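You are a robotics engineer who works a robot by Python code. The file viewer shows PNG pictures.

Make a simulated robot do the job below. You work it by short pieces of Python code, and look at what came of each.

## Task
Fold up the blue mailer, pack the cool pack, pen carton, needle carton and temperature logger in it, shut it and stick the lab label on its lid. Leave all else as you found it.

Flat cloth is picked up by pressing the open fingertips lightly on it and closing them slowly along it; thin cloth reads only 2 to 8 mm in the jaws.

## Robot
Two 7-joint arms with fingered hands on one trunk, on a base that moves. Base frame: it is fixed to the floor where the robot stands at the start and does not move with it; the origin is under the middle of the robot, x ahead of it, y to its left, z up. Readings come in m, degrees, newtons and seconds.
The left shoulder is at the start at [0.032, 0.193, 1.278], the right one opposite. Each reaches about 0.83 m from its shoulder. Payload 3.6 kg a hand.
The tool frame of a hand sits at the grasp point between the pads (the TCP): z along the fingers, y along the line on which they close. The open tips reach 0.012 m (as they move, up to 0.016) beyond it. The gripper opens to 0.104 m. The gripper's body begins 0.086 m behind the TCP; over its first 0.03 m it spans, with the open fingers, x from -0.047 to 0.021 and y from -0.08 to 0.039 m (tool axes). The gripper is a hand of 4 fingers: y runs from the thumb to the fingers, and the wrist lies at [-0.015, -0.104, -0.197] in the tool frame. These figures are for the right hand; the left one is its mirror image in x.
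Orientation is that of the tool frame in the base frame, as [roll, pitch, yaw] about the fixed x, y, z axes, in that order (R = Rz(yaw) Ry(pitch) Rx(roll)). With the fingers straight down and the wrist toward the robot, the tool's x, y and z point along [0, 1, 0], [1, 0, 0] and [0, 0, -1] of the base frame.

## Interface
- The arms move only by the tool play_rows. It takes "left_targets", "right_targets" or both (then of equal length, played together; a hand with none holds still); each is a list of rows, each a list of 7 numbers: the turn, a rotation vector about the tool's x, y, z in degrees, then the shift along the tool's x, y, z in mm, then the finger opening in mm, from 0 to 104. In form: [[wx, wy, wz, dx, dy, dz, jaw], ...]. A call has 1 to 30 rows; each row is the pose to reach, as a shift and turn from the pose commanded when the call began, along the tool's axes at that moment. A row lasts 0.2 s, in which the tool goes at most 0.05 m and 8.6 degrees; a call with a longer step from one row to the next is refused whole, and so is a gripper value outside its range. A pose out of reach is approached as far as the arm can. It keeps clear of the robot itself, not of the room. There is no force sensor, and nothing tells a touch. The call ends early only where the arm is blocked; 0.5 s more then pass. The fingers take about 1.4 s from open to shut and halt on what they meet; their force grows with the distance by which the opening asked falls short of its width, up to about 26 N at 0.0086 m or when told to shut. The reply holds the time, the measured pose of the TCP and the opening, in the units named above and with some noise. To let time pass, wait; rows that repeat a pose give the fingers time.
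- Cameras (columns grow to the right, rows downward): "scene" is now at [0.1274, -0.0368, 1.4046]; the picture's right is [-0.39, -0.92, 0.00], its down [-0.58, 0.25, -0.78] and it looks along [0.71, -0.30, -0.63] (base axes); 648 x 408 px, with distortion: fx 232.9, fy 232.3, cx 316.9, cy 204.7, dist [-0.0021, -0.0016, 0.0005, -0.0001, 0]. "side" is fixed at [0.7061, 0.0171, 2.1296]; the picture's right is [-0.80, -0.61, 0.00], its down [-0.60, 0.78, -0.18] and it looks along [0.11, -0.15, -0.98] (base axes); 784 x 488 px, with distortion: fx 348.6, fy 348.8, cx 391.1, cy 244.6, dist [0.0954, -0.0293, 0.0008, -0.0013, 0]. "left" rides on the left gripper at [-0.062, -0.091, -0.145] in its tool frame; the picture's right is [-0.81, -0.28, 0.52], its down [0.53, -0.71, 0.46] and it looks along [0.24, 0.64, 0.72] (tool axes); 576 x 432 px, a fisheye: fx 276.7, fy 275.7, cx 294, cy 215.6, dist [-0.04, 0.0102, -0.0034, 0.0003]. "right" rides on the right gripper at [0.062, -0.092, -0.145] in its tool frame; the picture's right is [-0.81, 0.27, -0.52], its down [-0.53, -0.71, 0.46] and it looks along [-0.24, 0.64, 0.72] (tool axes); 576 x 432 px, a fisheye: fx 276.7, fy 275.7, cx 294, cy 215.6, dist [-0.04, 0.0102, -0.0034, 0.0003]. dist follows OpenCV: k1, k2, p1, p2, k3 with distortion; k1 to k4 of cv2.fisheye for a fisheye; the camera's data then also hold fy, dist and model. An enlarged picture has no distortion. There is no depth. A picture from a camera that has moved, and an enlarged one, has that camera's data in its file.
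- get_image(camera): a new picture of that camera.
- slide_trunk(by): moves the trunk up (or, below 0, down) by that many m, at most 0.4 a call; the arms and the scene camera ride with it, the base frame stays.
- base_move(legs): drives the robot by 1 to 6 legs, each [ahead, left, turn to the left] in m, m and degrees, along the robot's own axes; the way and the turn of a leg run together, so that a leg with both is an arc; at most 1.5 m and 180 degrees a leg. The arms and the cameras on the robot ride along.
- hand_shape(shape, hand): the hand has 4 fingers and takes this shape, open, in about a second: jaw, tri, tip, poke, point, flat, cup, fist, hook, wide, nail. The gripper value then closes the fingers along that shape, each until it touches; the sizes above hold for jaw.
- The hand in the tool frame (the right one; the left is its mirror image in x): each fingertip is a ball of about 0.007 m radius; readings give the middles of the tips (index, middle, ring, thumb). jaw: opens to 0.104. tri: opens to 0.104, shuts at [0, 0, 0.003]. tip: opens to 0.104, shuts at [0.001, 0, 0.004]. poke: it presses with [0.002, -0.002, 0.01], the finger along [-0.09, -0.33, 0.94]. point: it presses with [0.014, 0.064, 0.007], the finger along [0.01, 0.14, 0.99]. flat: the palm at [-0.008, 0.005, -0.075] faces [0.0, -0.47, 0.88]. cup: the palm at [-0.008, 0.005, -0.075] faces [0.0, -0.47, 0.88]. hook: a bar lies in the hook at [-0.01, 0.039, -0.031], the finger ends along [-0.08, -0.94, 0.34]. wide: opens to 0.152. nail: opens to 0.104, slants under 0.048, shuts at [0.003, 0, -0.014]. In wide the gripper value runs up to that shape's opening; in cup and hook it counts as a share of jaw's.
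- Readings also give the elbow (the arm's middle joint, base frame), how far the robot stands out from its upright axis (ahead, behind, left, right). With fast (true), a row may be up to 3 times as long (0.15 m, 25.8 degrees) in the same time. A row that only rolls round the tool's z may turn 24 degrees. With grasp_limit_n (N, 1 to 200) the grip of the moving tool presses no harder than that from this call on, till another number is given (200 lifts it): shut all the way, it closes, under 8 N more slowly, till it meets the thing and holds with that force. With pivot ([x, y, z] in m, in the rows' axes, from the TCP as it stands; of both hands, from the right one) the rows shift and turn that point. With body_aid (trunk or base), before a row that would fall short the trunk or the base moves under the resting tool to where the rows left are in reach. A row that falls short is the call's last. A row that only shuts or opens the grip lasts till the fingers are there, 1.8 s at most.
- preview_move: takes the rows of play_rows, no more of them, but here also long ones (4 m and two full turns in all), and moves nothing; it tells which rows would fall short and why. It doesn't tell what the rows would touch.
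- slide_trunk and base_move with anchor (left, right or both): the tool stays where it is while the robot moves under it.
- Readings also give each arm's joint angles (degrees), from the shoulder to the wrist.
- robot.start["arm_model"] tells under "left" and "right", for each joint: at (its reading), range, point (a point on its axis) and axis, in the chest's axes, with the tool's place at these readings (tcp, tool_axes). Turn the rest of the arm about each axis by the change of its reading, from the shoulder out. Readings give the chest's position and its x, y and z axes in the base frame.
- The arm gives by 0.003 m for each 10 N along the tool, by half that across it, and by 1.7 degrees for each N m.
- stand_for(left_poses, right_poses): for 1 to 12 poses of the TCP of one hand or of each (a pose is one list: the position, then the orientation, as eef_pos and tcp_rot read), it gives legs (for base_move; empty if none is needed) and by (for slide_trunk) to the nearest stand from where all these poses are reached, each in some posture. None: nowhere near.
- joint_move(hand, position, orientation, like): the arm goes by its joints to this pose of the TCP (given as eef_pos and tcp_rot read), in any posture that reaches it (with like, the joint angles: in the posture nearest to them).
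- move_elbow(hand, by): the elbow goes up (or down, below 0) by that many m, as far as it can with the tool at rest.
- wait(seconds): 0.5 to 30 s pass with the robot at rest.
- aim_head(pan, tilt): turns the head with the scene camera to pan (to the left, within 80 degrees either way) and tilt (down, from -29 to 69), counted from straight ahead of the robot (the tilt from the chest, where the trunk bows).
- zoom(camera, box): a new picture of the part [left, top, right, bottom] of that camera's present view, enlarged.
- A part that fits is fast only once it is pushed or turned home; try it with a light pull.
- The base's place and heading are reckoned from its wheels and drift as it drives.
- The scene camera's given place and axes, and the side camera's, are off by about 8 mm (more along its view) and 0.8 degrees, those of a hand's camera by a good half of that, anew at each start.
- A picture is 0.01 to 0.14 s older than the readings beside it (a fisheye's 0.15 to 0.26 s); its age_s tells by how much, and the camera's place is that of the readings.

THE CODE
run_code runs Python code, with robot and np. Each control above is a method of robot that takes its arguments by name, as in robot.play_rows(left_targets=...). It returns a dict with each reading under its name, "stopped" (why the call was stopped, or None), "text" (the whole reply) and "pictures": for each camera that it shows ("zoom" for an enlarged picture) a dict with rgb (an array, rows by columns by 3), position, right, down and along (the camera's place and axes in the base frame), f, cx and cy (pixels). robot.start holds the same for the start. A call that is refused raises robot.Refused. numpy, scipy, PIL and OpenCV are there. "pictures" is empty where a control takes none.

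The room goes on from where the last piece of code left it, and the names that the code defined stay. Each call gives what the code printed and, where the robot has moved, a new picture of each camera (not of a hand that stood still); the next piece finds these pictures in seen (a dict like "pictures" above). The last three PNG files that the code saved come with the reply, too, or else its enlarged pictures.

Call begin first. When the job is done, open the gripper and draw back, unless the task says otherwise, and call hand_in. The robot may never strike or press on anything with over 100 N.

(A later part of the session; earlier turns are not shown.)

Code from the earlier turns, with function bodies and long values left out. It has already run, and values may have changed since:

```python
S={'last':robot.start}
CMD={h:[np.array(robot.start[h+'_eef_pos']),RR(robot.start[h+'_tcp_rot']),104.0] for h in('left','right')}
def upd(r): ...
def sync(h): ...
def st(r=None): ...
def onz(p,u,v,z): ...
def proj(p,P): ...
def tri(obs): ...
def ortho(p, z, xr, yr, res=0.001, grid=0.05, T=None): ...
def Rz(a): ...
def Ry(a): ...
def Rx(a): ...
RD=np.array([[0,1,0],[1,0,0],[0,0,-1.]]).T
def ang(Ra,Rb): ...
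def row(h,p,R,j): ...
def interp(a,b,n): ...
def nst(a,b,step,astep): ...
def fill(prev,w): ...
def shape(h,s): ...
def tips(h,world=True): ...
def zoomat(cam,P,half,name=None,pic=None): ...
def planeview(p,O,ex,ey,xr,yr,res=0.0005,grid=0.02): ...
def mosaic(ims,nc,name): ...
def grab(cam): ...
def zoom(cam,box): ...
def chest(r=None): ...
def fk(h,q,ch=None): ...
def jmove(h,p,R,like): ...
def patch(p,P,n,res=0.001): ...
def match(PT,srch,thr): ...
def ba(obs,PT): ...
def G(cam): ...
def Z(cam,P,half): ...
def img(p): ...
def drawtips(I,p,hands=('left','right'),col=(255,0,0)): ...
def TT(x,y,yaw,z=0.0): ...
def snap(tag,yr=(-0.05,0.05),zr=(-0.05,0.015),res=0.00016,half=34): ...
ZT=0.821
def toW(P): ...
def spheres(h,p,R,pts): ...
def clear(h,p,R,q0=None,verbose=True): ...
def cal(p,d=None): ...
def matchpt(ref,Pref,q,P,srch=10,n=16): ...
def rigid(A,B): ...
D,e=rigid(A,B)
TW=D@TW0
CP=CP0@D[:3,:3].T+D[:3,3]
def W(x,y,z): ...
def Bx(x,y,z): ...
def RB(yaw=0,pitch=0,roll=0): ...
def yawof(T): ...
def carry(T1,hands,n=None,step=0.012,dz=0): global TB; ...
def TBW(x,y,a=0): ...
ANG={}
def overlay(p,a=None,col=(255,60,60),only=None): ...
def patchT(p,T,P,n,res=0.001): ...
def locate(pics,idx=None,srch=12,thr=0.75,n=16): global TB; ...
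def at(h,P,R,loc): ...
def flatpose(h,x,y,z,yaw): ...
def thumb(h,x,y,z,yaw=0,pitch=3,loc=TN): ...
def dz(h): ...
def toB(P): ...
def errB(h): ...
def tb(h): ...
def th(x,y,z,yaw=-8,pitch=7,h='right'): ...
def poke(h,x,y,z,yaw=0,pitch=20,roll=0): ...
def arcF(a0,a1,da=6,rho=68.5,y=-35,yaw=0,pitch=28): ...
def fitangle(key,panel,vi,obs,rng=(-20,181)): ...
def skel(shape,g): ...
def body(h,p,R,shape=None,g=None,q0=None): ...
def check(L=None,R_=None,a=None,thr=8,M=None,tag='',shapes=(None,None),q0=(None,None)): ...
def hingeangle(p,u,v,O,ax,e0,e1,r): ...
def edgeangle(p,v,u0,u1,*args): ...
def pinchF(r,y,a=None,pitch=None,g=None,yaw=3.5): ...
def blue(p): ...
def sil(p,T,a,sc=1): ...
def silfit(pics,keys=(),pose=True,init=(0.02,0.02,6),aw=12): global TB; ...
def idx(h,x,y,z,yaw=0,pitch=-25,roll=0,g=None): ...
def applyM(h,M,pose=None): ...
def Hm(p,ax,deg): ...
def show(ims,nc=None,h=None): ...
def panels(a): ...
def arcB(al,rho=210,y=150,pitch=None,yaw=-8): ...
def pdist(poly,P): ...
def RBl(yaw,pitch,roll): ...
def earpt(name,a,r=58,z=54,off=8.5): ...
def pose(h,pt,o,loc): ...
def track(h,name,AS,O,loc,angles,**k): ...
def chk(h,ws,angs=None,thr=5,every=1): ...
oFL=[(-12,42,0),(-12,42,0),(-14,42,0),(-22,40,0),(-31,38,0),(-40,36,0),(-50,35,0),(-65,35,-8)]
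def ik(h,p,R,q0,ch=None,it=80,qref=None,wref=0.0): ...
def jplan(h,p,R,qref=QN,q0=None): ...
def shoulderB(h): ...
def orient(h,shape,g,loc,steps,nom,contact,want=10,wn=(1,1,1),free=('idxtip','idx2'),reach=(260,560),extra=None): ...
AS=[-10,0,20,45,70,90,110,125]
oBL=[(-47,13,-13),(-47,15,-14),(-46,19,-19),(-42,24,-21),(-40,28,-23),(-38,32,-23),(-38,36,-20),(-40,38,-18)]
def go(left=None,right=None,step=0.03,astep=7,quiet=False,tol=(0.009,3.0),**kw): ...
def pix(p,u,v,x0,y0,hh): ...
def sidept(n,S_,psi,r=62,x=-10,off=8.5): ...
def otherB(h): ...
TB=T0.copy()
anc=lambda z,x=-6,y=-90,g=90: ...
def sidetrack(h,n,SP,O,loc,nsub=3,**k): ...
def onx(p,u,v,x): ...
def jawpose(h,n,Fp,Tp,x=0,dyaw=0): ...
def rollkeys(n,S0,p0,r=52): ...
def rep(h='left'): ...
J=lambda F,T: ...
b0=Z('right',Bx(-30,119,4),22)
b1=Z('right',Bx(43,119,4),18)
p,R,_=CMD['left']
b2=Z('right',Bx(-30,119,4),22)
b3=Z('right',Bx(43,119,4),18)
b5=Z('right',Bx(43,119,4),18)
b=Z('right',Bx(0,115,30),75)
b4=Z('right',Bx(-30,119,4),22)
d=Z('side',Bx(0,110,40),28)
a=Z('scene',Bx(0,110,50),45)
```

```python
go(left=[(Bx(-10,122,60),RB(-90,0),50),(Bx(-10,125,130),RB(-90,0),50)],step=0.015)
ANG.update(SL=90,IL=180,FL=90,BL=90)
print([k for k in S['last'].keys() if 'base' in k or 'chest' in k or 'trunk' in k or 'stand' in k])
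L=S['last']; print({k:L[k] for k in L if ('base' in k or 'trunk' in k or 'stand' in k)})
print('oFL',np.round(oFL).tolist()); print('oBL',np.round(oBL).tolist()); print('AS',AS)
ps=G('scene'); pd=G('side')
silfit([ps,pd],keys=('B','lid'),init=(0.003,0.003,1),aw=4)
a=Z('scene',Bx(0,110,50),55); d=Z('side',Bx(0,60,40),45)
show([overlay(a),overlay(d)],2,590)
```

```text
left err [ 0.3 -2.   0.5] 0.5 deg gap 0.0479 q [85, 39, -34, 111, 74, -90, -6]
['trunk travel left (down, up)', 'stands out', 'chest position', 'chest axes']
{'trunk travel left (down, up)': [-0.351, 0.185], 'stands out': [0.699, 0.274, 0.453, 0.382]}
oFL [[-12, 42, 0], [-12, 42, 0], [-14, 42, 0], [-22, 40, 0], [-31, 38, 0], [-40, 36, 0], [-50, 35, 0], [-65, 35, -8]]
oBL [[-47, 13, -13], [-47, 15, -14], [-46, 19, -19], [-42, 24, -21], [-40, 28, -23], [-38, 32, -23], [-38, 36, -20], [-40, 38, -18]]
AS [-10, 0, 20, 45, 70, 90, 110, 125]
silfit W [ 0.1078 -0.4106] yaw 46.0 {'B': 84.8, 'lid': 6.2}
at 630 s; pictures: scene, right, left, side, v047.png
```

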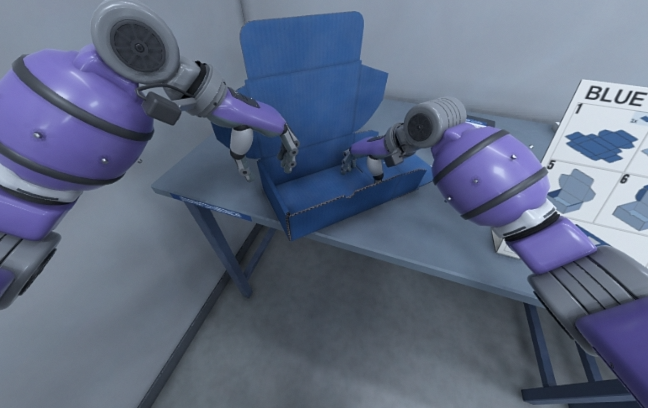

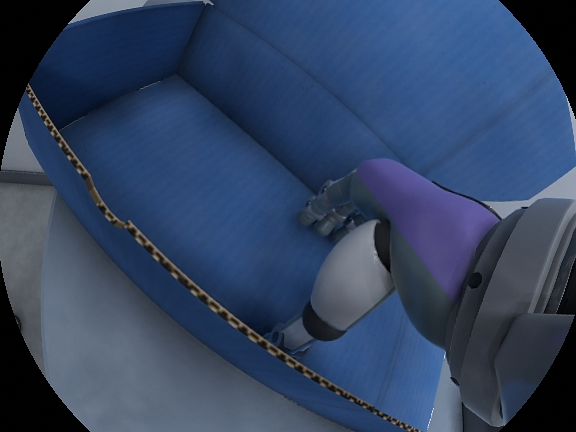

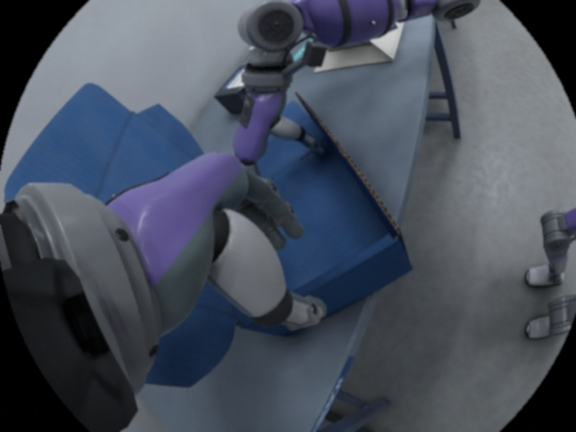

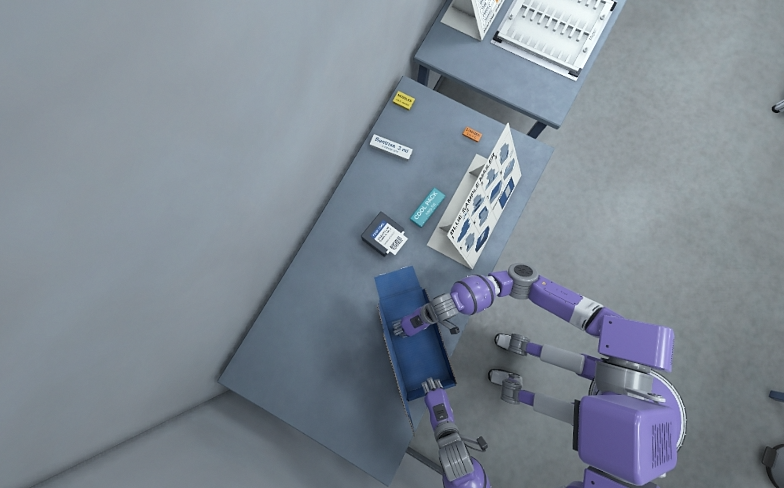

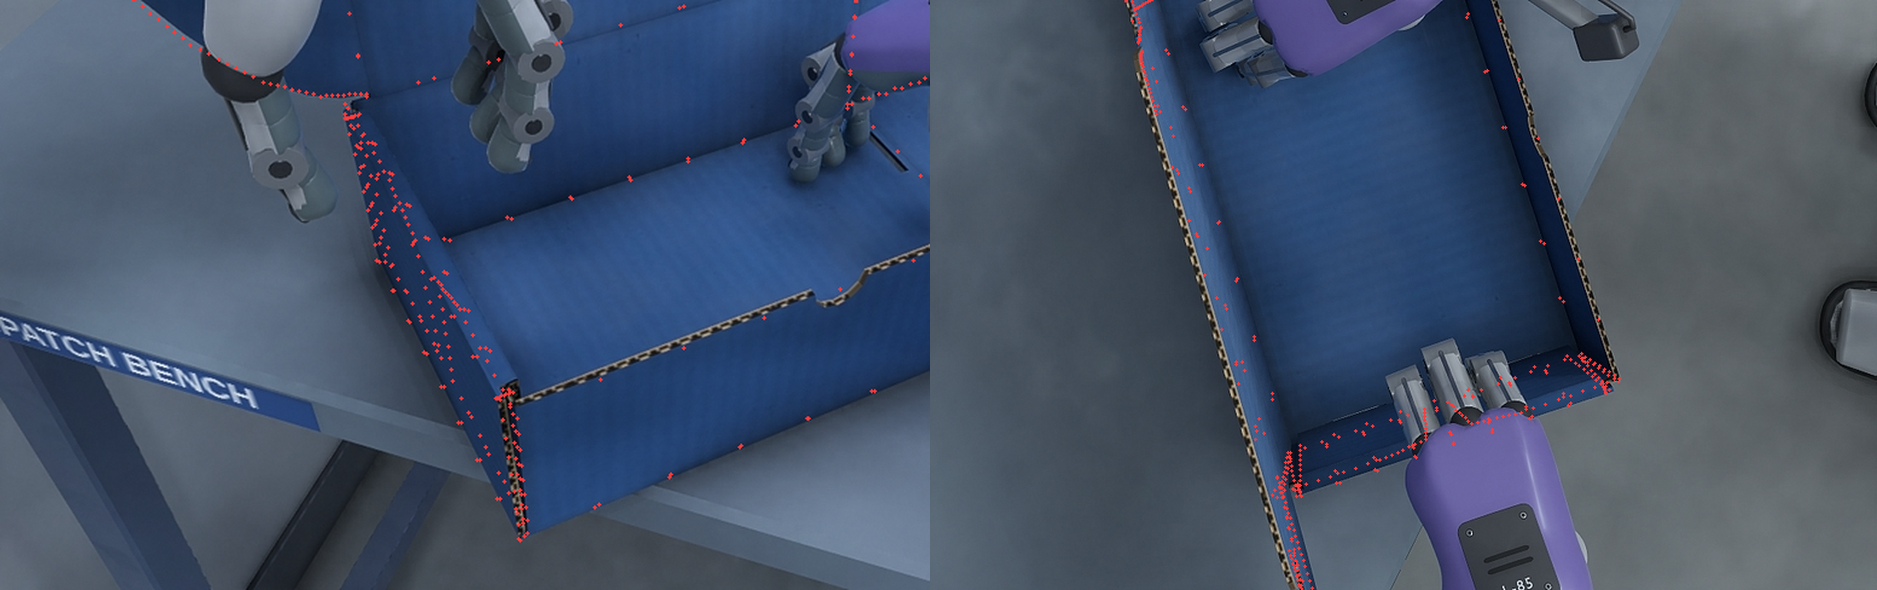

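```python
def robW():
    L=S['last']; c=np.array(L['chest position']); ax=np.array(L['chest axes'])
    return toW(c)[0].round(3), round(np.degrees(np.arctan2(ax[0][1],ax[0][0]))-yawof(TW),1), np.round(ax,2).tolist()
print(robW(), toB(np.array(S['last']['chest position'])))
def RW(yaw=0,pitch=0,roll=0): return TW[:3,:3]@Rz(yaw)@Ry(-pitch)@Rx(roll)@RD
park=[(Bx(-20,170,170),RB(-80,5),50),(W(-0.09,-0.20,ZT+0.2),RW(-20,10),50)]
chk('left',park,thr=20)
go(left=park)
go(right=[anc(30)],step=0.01); go(right=[(Bx(-10,-60,125),RB(5,0),50)])
ANG['F']=85
ws=[pinchF(125,-35,g=40),pinchF(58,-35,g=40)]
chk('right',ws,thr=6)
go(right=ws,step=0.02)
go(right=[(None,None,0)],grasp_limit_n=22); upd(robot.wait(seconds=0.5)); print(S['last']['right_finger_gap'],errB('right'))
show([overlay(Z('scene',Bx(0,0,50),90)),overlay(Z('side',Bx(0,0,40),70))],2,590)
```

```text
(array([-0.393, -0.547,  1.128]), np.float64(14.1), [[0.78, 0.34, -0.52], [-0.4, 0.92, -0.0], [0.48, 0.21, 0.85]]) [[-446.8243  265.3038  307.4   ]]
0 L q=[81, 48, -25, 124, 76, -89, 7]
1 L q=[51, 71, 9, 129, 88, -77, 6]
left err [-0.2 -0.4  0.2] 0.2 deg gap 0.0479 q [51, 69, 9, 129, 87, -79, 6]
right err [-0.3  0.6  0.4] 0.1 deg gap 0.0916 q [86, 24, -43, 84, 55, -74, -6]
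right err [ 1.5 -1.1  0.3] 0.2 deg gap 0.0527 q [93, 22, -42, 92, 52, -87, 10]
0 R q=[82, 33, -37, 119, 52, -90, 22]
1 R q=[74, 34, -40, 117, 45, -81, 20]
right err [ 0.6 -0.2  0.4] 0.3 deg gap 0.0393 q [75, 34, -41, 117, 46, -81, 20]
right err [0.8 0.2 0.5] 0.3 deg gap 0.0017 q [75, 34, -41, 117, 46, -81, 20]
0.0016 [ 0.7 -0.   0.5]
at 639 s; pictures: scene, right, left, side, v048.png
```

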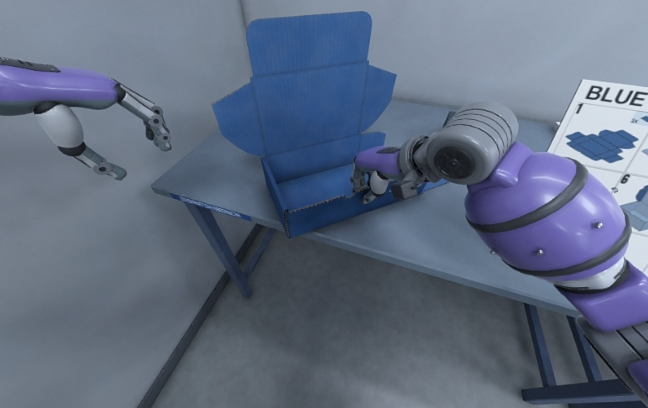

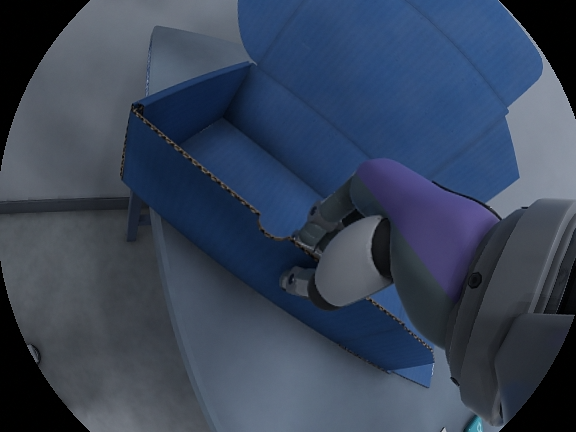

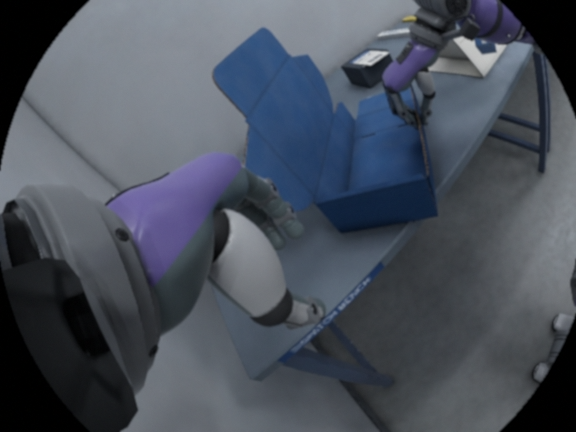

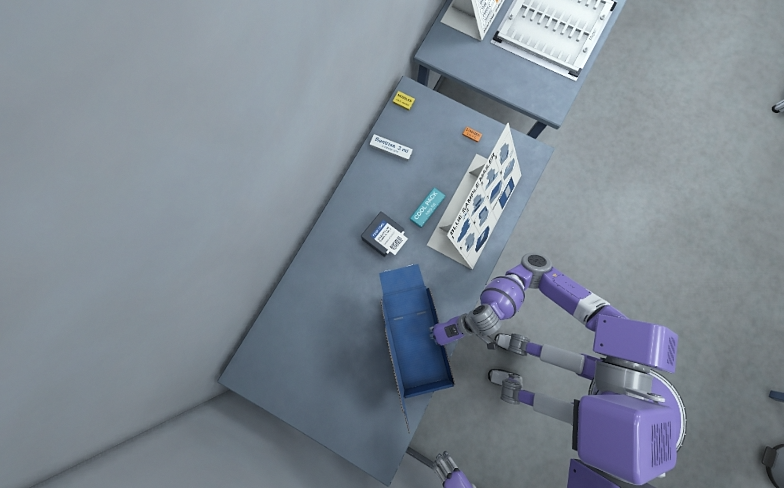

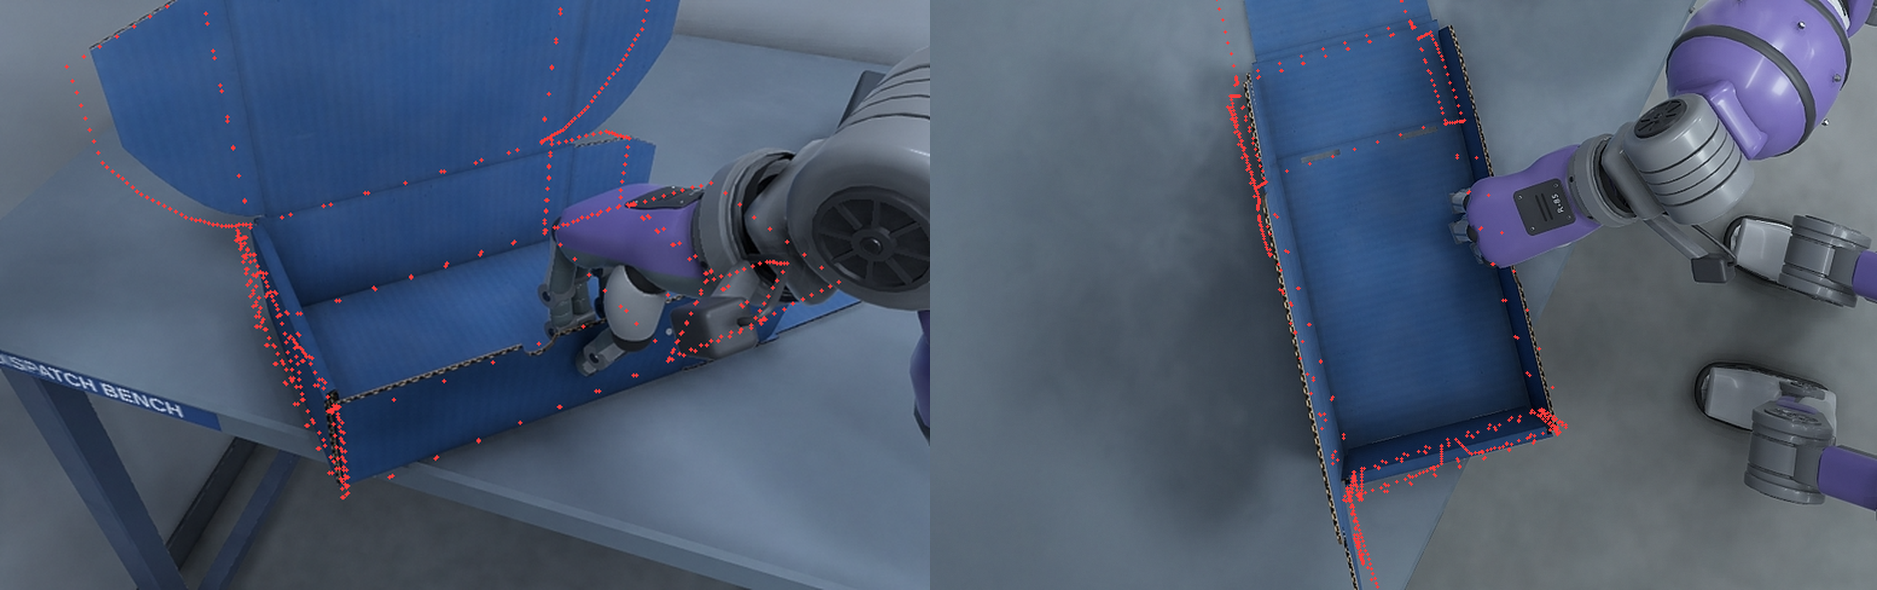

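```python
def refit(keys=(),init=(0.008,0.008,4)):
    silfit([G('scene'),G('side')],keys=keys,init=init,aw=4)
refit()
carry(TBW(0.135,-0.385,24),['right']); refit()
carry(TBW(0.15,-0.375,0),['right']); refit()
show([overlay(G('scene')),overlay(Z('side',Bx(0,-50,40),110))],2,590)
```

```text
silfit W [ 0.1118 -0.4148] yaw 41.7 {}
right err [0.4 0.6 1.6] 0.3 deg gap 0.0017 q [77, 22, -46, 115, 27, -92, 39]
silfit W [ 0.141  -0.3879] yaw 20.3 {}
right err [ 0.5 -0.2  0.2] 0.4 deg gap 0.0001 q [82, 11, -56, 108, 14, -105, 60]
silfit W [ 0.1442 -0.3697] yaw 4.3 {}
at 643 s; pictures: scene, right, side, v049.png
```

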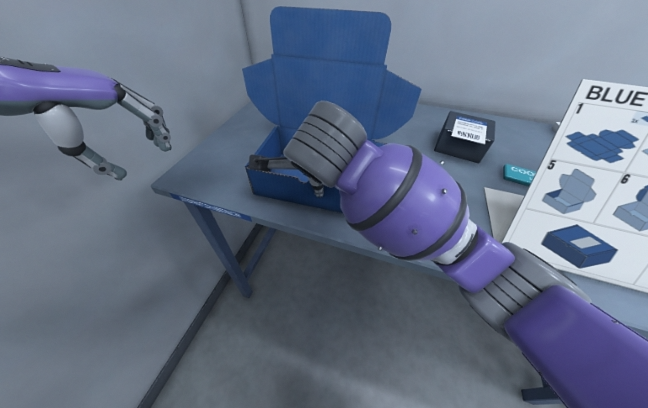

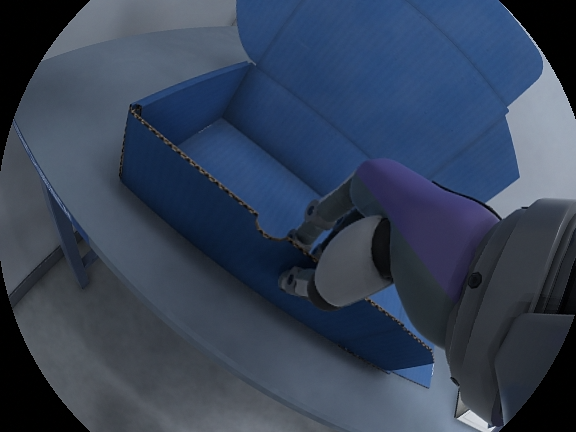

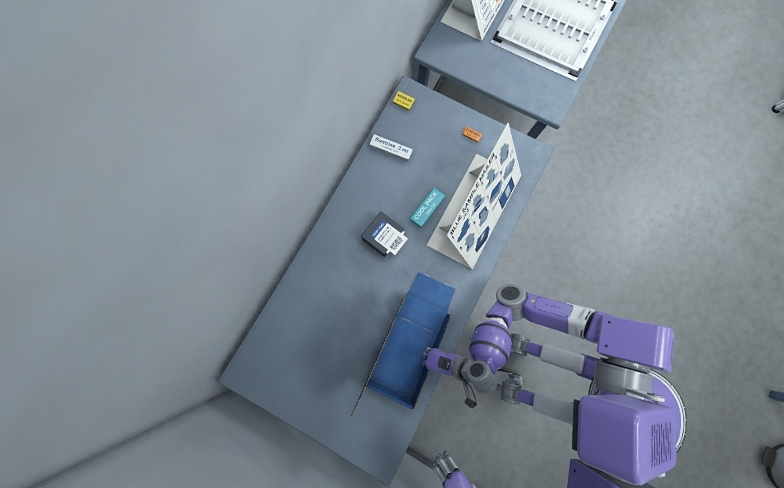

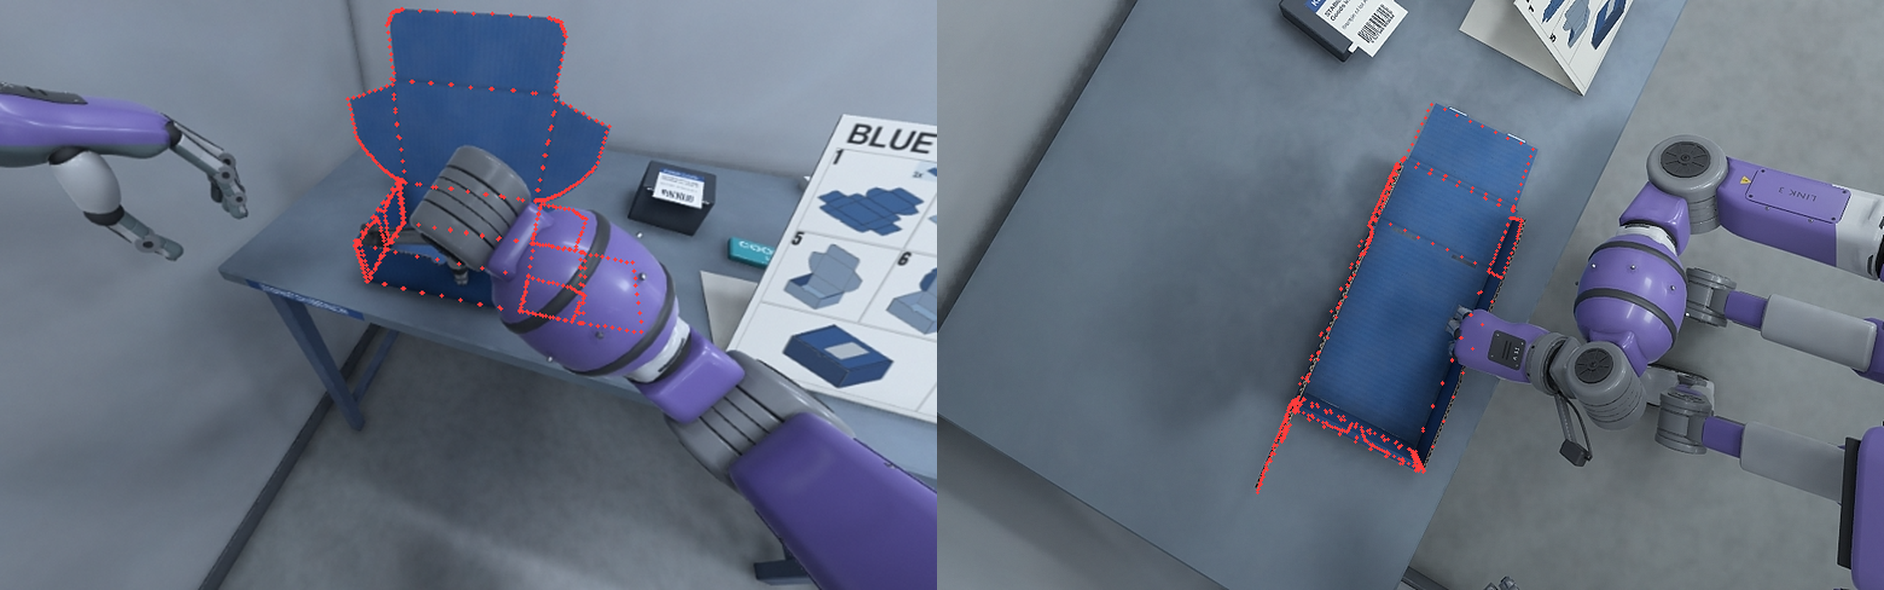

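```python
go(right=[(None,None,40)]); p,R,_=CMD['right']
wr=[(p+[0,0,0.075],None,None),(W(0.04,-0.59,ZT+0.16),RW(20,10),45)]
chk('right',wr,thr=10); go(right=wr)
wl=[(W(0.05,-0.31,ZT+0.15),RW(-5,8),40)]
chk('left',wl,thr=10); go(left=wl)
r=upd(robot.base_move(legs=[[0.051,0.191,0],[0,0,-18]],anchor='both')); print(r['stopped'])
sync('left'); sync('right'); st(); print(robW()[:2])
upd(robot.aim_head(pan=-8,tilt=25))
T0=TB.copy()
silfit([G('scene')],init=(0.004,0.004,2)); TB=T0.copy(); silfit([G('side')],init=(0.004,0.004,2)); TB=T0.copy(); refit(init=(0.003,0.003,1))
show([overlay(G('scene')),overlay(Z('side',Bx(0,-50,40),110))],2,590)
```

```text
right err [ 0.5 -0.1  0.5] 0.4 deg gap 0.0389 q [82, 11, -56, 108, 14, -105, 60]
0 R q=[93, 10, -54, 109, 22, -113, 62]
1 R q=[80, 43, -33, 140, 41, -106, 53]
right err [ 0.6 -0.  -0.2] 0.3 deg gap 0.044 q [96, 55, -52, 140, 48, -94, 64]
0 L q=[86, 39, -37, 119, 47, -90, 34]
left err [ 2.2 -0.9  0. ] 0.3 deg gap 0.0407 q [85, 39, -36, 119, 47, -90, 33]
None
t 655.9 stopped None
  left [0.4749, 0.1626, 0.9704] [172.0, 0.1, 93.9] gap 0.0406 jaw q [86.1, 29.7, -43.1, 131.0, 31.4, -112.9, 57.0] elb [0.2749, 0.3861, 0.9756]
  right [0.5086, -0.1141, 0.9804] [170.2, 0.1, 118.9] gap 0.044 jaw q [91.3, 66.5, -46.4, 127.6, 65.0, -69.3, 33.2] elb [0.2427, -0.4221, 1.0607]
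(array([-0.386, -0.374,  1.128]), np.float64(-4.2))
silfit W [ 0.1464 -0.3764] yaw 2.8 {}
silfit W [ 0.1478 -0.371 ] yaw 3.0 {}
silfit W [ 0.1461 -0.3777] yaw 3.6 {}
at 657 s; pictures: scene, right, left, side, v050.png
```

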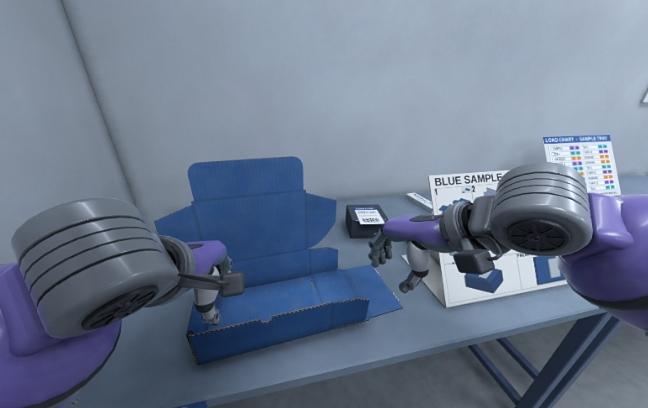

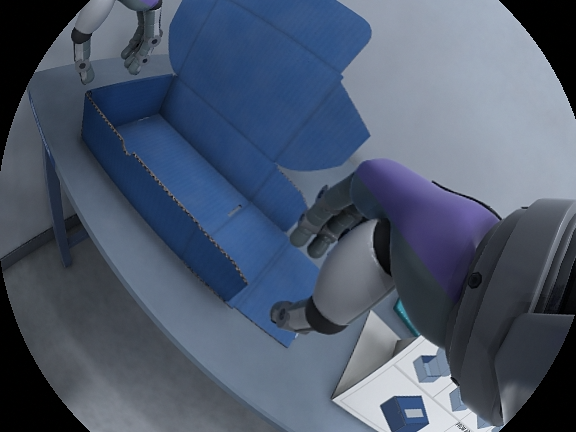

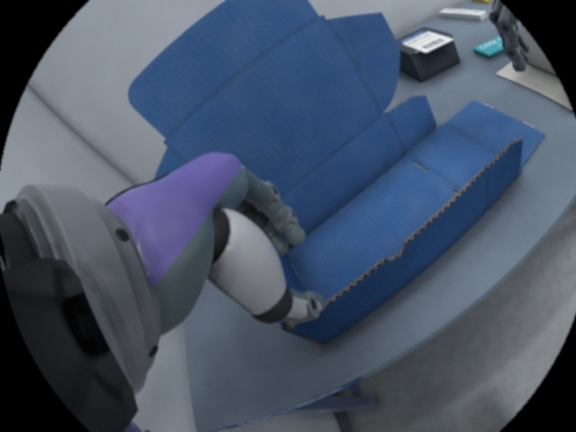

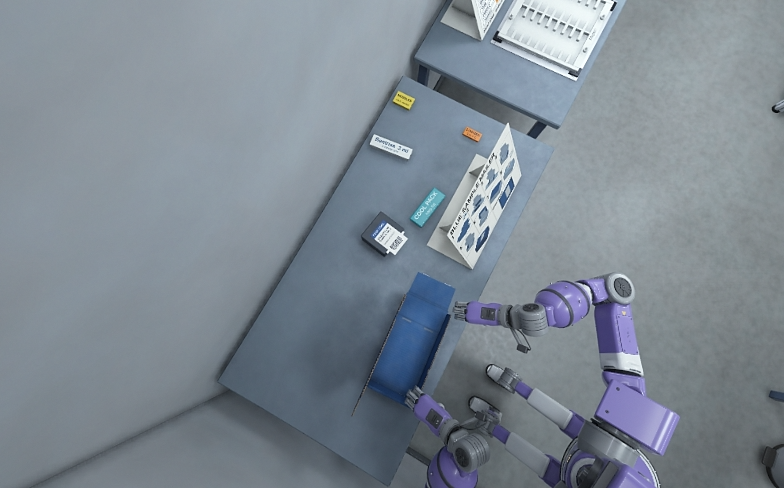

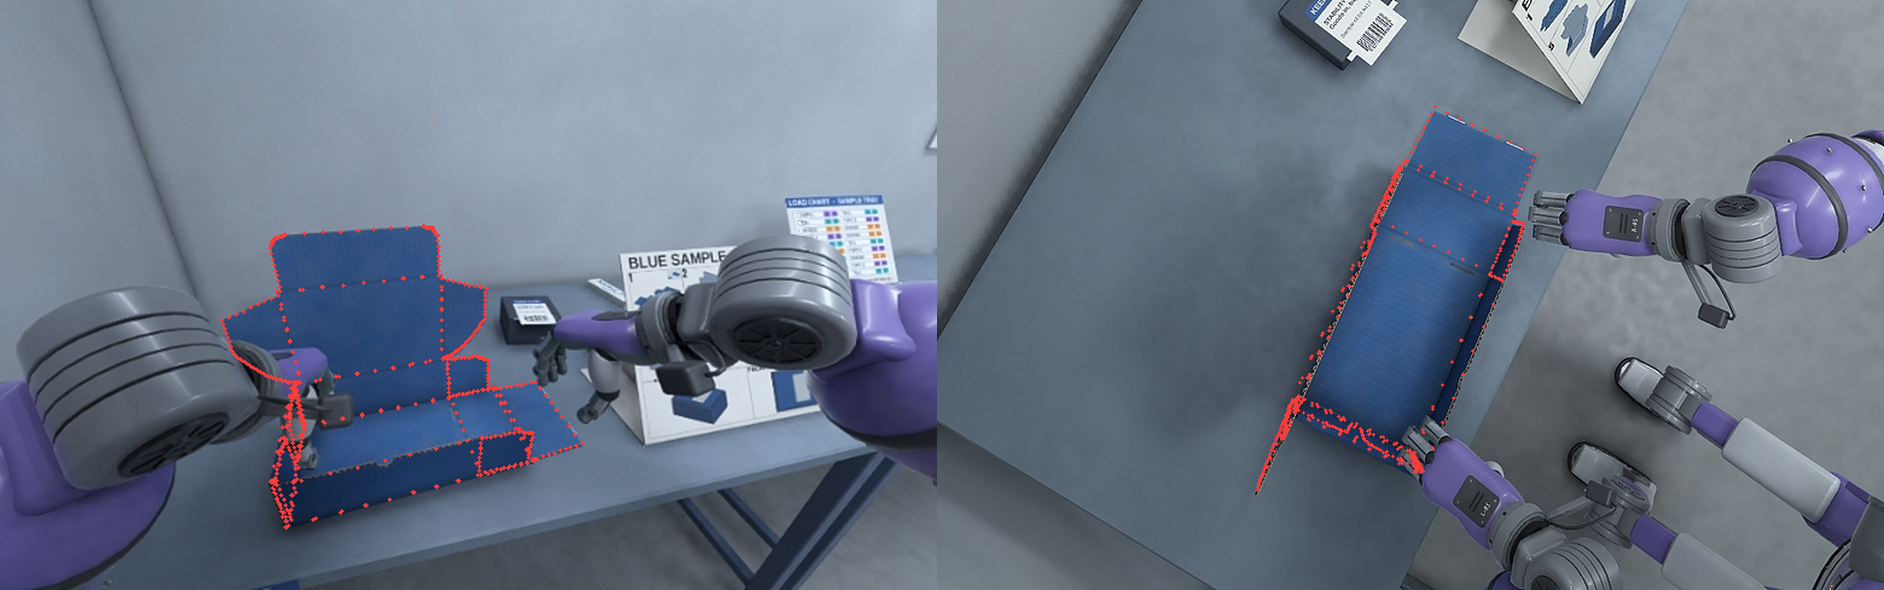

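```python
upd(robot.aim_head(pan=-5,tilt=45))
print(D if 'D' in globals() else None)
```

```text
[[ 1.     -0.      0.     -0.    ]
 [ 0.      1.      0.     -0.0003]
 [ 0.      0.      1.      0.    ]
 [ 0.      0.      0.      1.    ]]
at 658 s; pictures: scene, side
```

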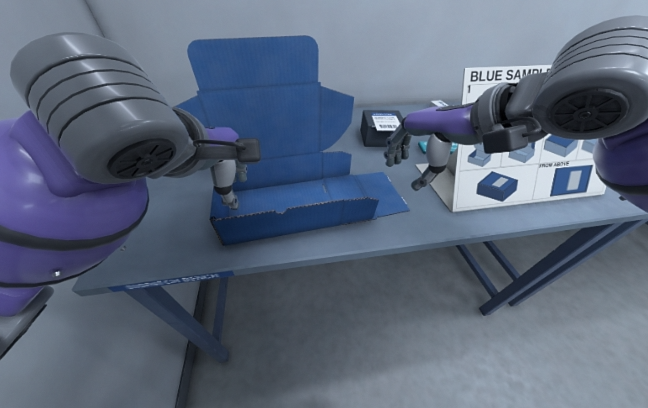

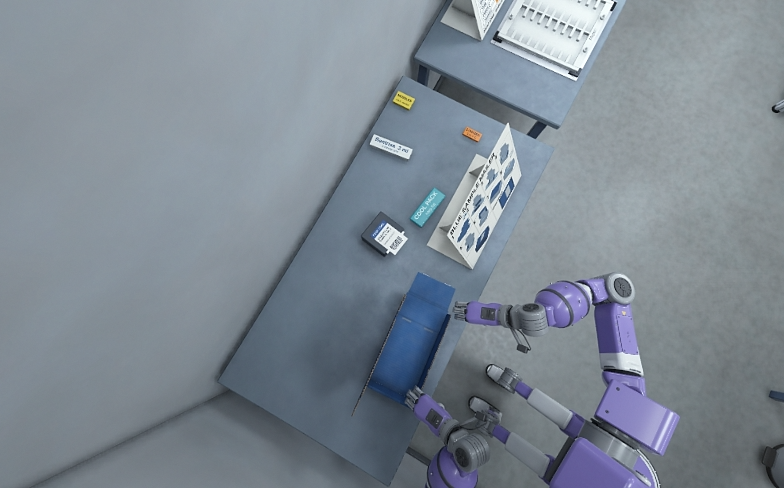

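```python
T0=TB.copy(); A0=dict(ANG)
pz={'scene':Z('scene',Bx(0,-50,110),125),'side':Z('side',Bx(0,-50,40),90),'left':G('left'),'right':G('right')}
res={}
for k,p in pz.items():
    TB=T0.copy(); ANG.update(A0); print(k,end=' '); silfit([p],keys=('B','lid'),init=(0.004,0.004,1.5),aw=3); res[k]=TB.copy()
TB=T0.copy(); ANG.update(A0)
silfit([pz['scene'],pz['left'],pz['right']],keys=('B','lid','tuck','DL','DR'),init=(0.003,0.003,1),aw=3)
show([overlay(pz[k]) for k in pz],2,560)
```

```text
scene silfit W [ 0.145  -0.3781] yaw 3.4 {'B': 84.5, 'lid': 6.0}
side silfit W [ 0.1471 -0.3734] yaw 3.0 {'B': 87.6, 'lid': 2.5}
left silfit W [ 0.1442 -0.3793] yaw 3.6 {'B': 83.5, 'lid': 7.8}
right silfit W [ 0.1459 -0.3781] yaw 3.5 {'B': 84.9, 'lid': 5.4}
silfit W [ 0.1446 -0.3784] yaw 3.7 {'B': 84.1, 'lid': 6.1, 'tuck': 2.4, 'DL': -1.0, 'DR': 4.3}
at 658 s; pictures: v051.png
```

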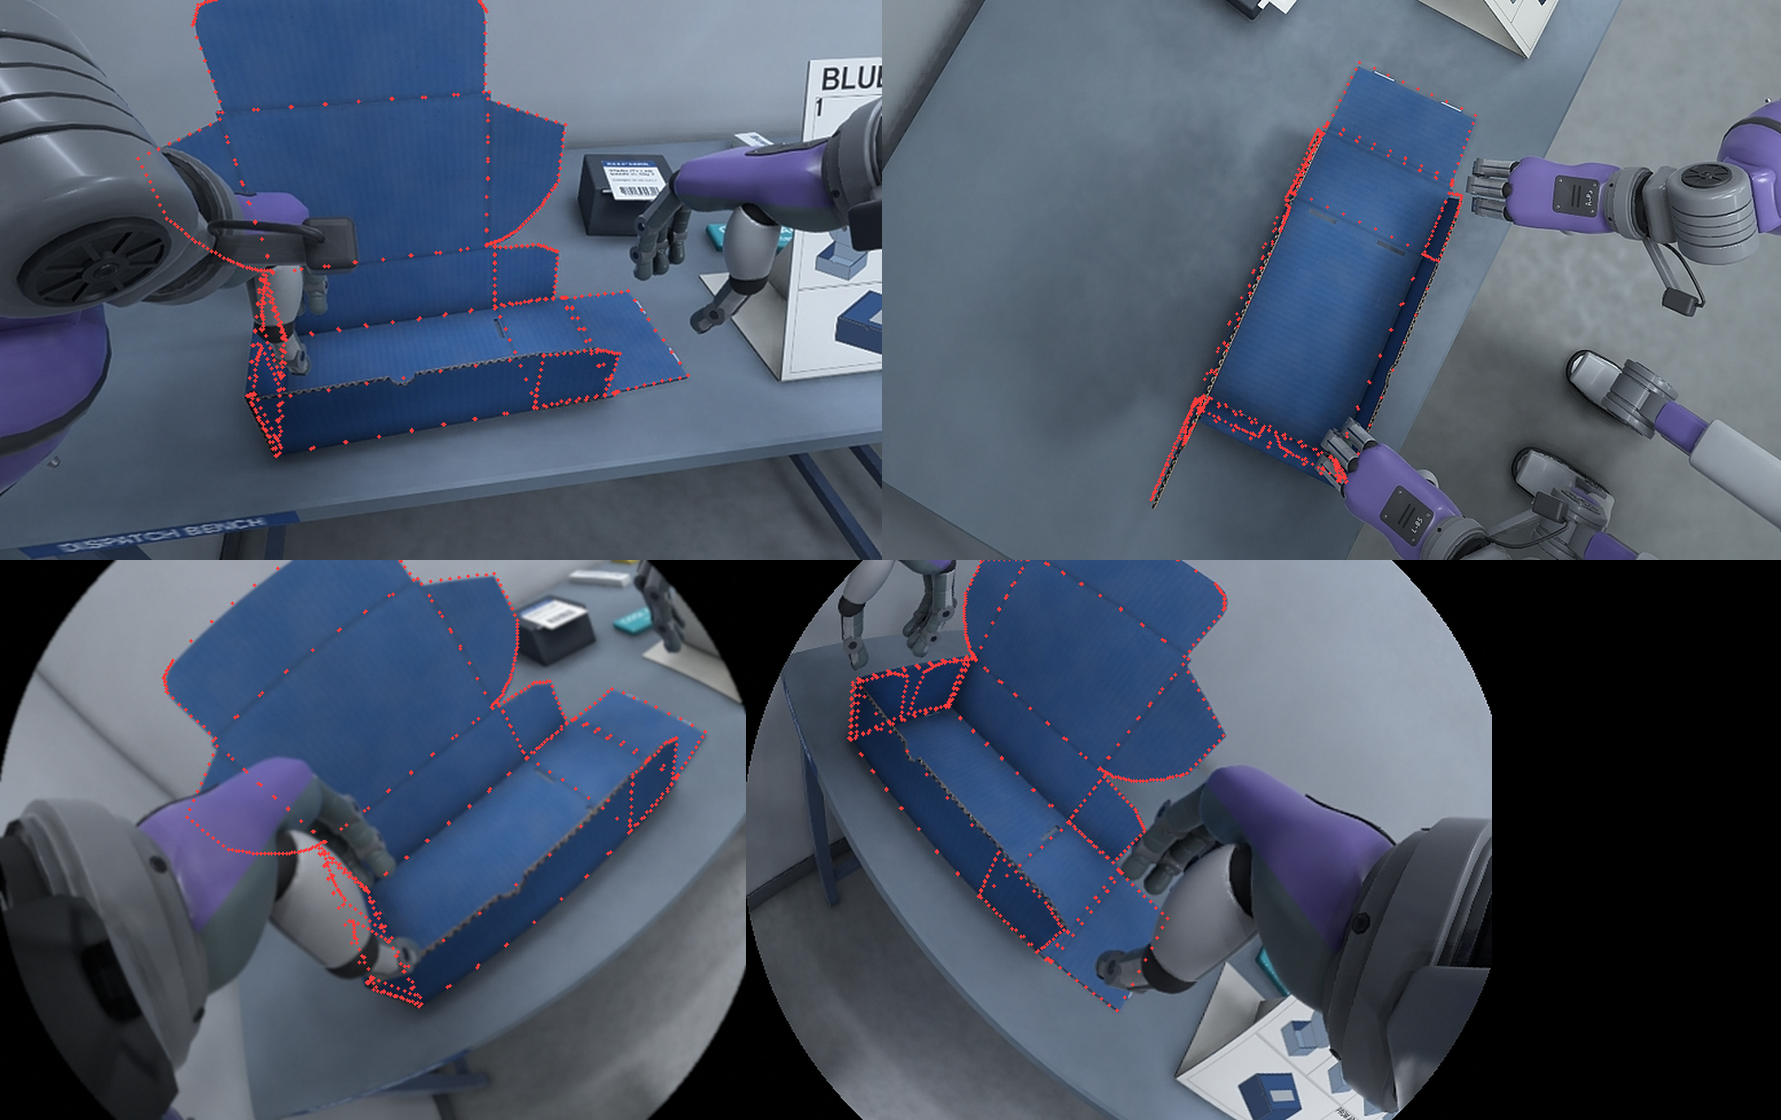

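```python
def drift():
    global TB,D,TW,CP
    T0=TB.copy(); silfit([Z('side',Bx(0,0,40),90)],init=(0.004,0.004,1.5)); M=T0@np.linalg.inv(TB); TB=T0
    D=M@D; TW=M@TW; CP=CP@M[:3,:3].T+M[:3,3]; print('drift at box',(M@np.r_[TB[:3,3],1])[:2]-TB[:2,3],'%.2f deg'%yawof(M))
drift()
ANG.update(DR=0,DL=0,tuck=2)
def refit(keys=(),init=(0.006,0.006,3),cams=('scene','side')):
    silfit([G(c_) for c_ in cams],keys=keys,init=init,aw=4)
wr=[(W(-0.02,-0.66,ZT+0.17),RW(25,15),45)]
chk('right',wr,thr=10); go(right=wr)
ws=[pinchF(125,40,g=40,yaw=-3.5,pitch=8),pinchF(58,40,g=40,yaw=-3.5)]
chk('left',ws,thr=6)
go(left=ws,step=0.02)
go(left=[(None,None,0)],grasp_limit_n=22); upd(robot.wait(seconds=0.5)); print(S['last']['left_finger_gap'],errB('left'))
refit(cams=('scene','side','right'))
show([overlay(G('scene')),overlay(G('right'))],2,590)
```

```text
silfit W [ 0.1441 -0.3725] yaw 3.6 {}
drift at box [ 0.0014 -0.0057] 0.08 deg
0 R q=[80, 97, -43, 133, 87, -39, 13]
right err [-1.  -0.8  1.3] 0.3 deg gap 0.044 q [81, 97, -44, 132, 88, -40, 13]
0 L q=[93, 29, -58, 129, 30, -113, 72]
1 L q=[87, 31, -62, 125, 25, -105, 73]
left err [-0.9 -0.6  1.3] 0.3 deg gap 0.0406 q [86, 31, -62, 126, 25, -104, 73]
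left err [-1.  -0.6  1.1] 0.3 deg gap 0.0 q [86, 31, -62, 126, 25, -104, 73]
0.0 [-0.9 -0.7  1.2]
silfit W [ 0.1381 -0.3711] yaw 5.3 {}
at 665 s; pictures: scene, right, left, side, v052.png
```

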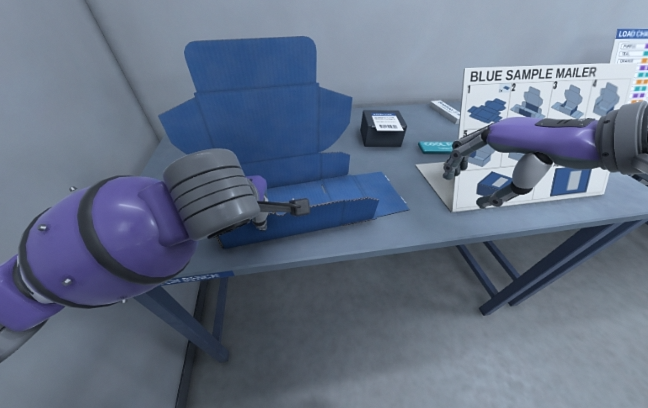

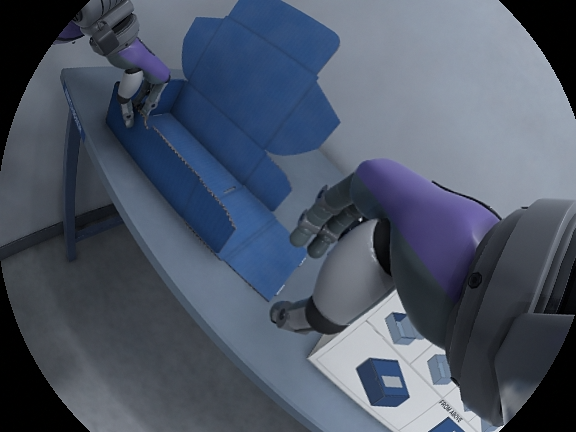

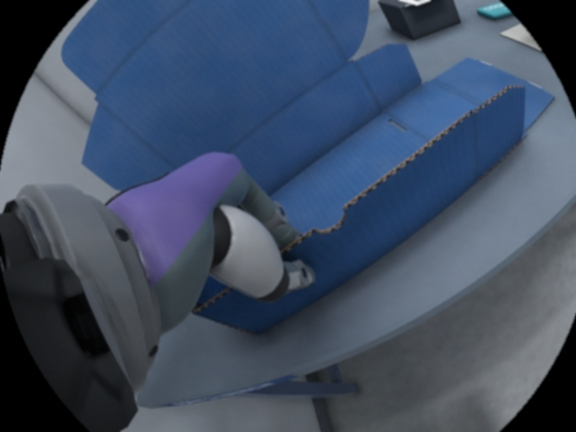

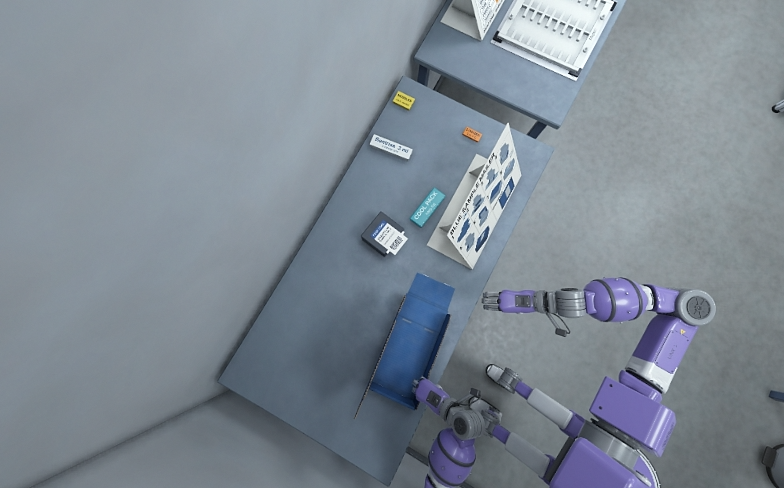

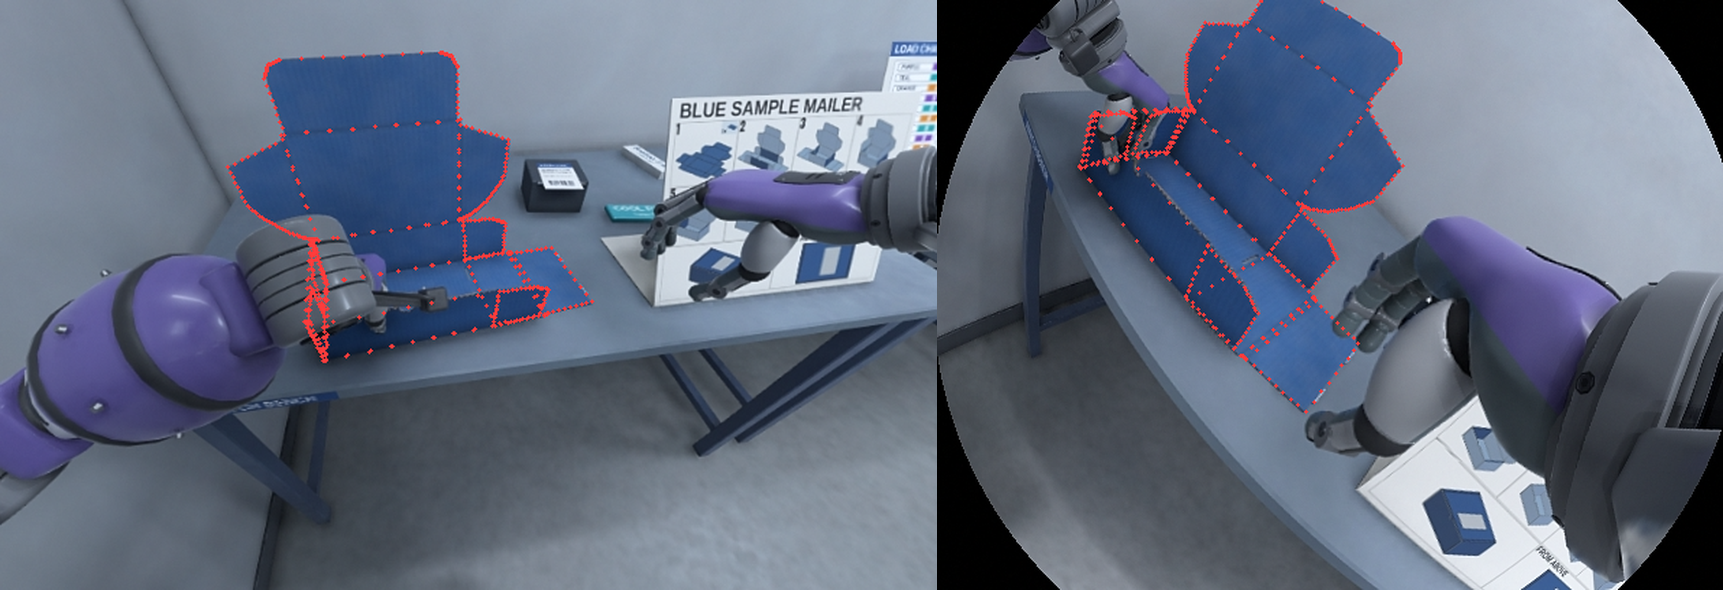

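```python
carry(TBW(0.145,-0.385,-15),['left']); refit(cams=('scene','side','right'))
carry(TBW(0.13,-0.42,-36),['left']); refit(cams=('scene','side','right'))
show([overlay(G('scene')),overlay(G('right'))],2,590)
```

```text
left err [-0.5 -0.3  1.7] 0.5 deg gap 0.0 q [86, 40, -58, 122, 36, -83, 52]
silfit W [ 0.1532 -0.375 ] yaw -7.0 {}
left err [-0.2  1.   1.2] 0.2 deg gap 0.0 q [89, 43, -59, 112, 60, -65, 16]
silfit W [ 0.1401 -0.4129] yaw -27.7 {}
at 671 s; pictures: scene, left, side, v053.png
```

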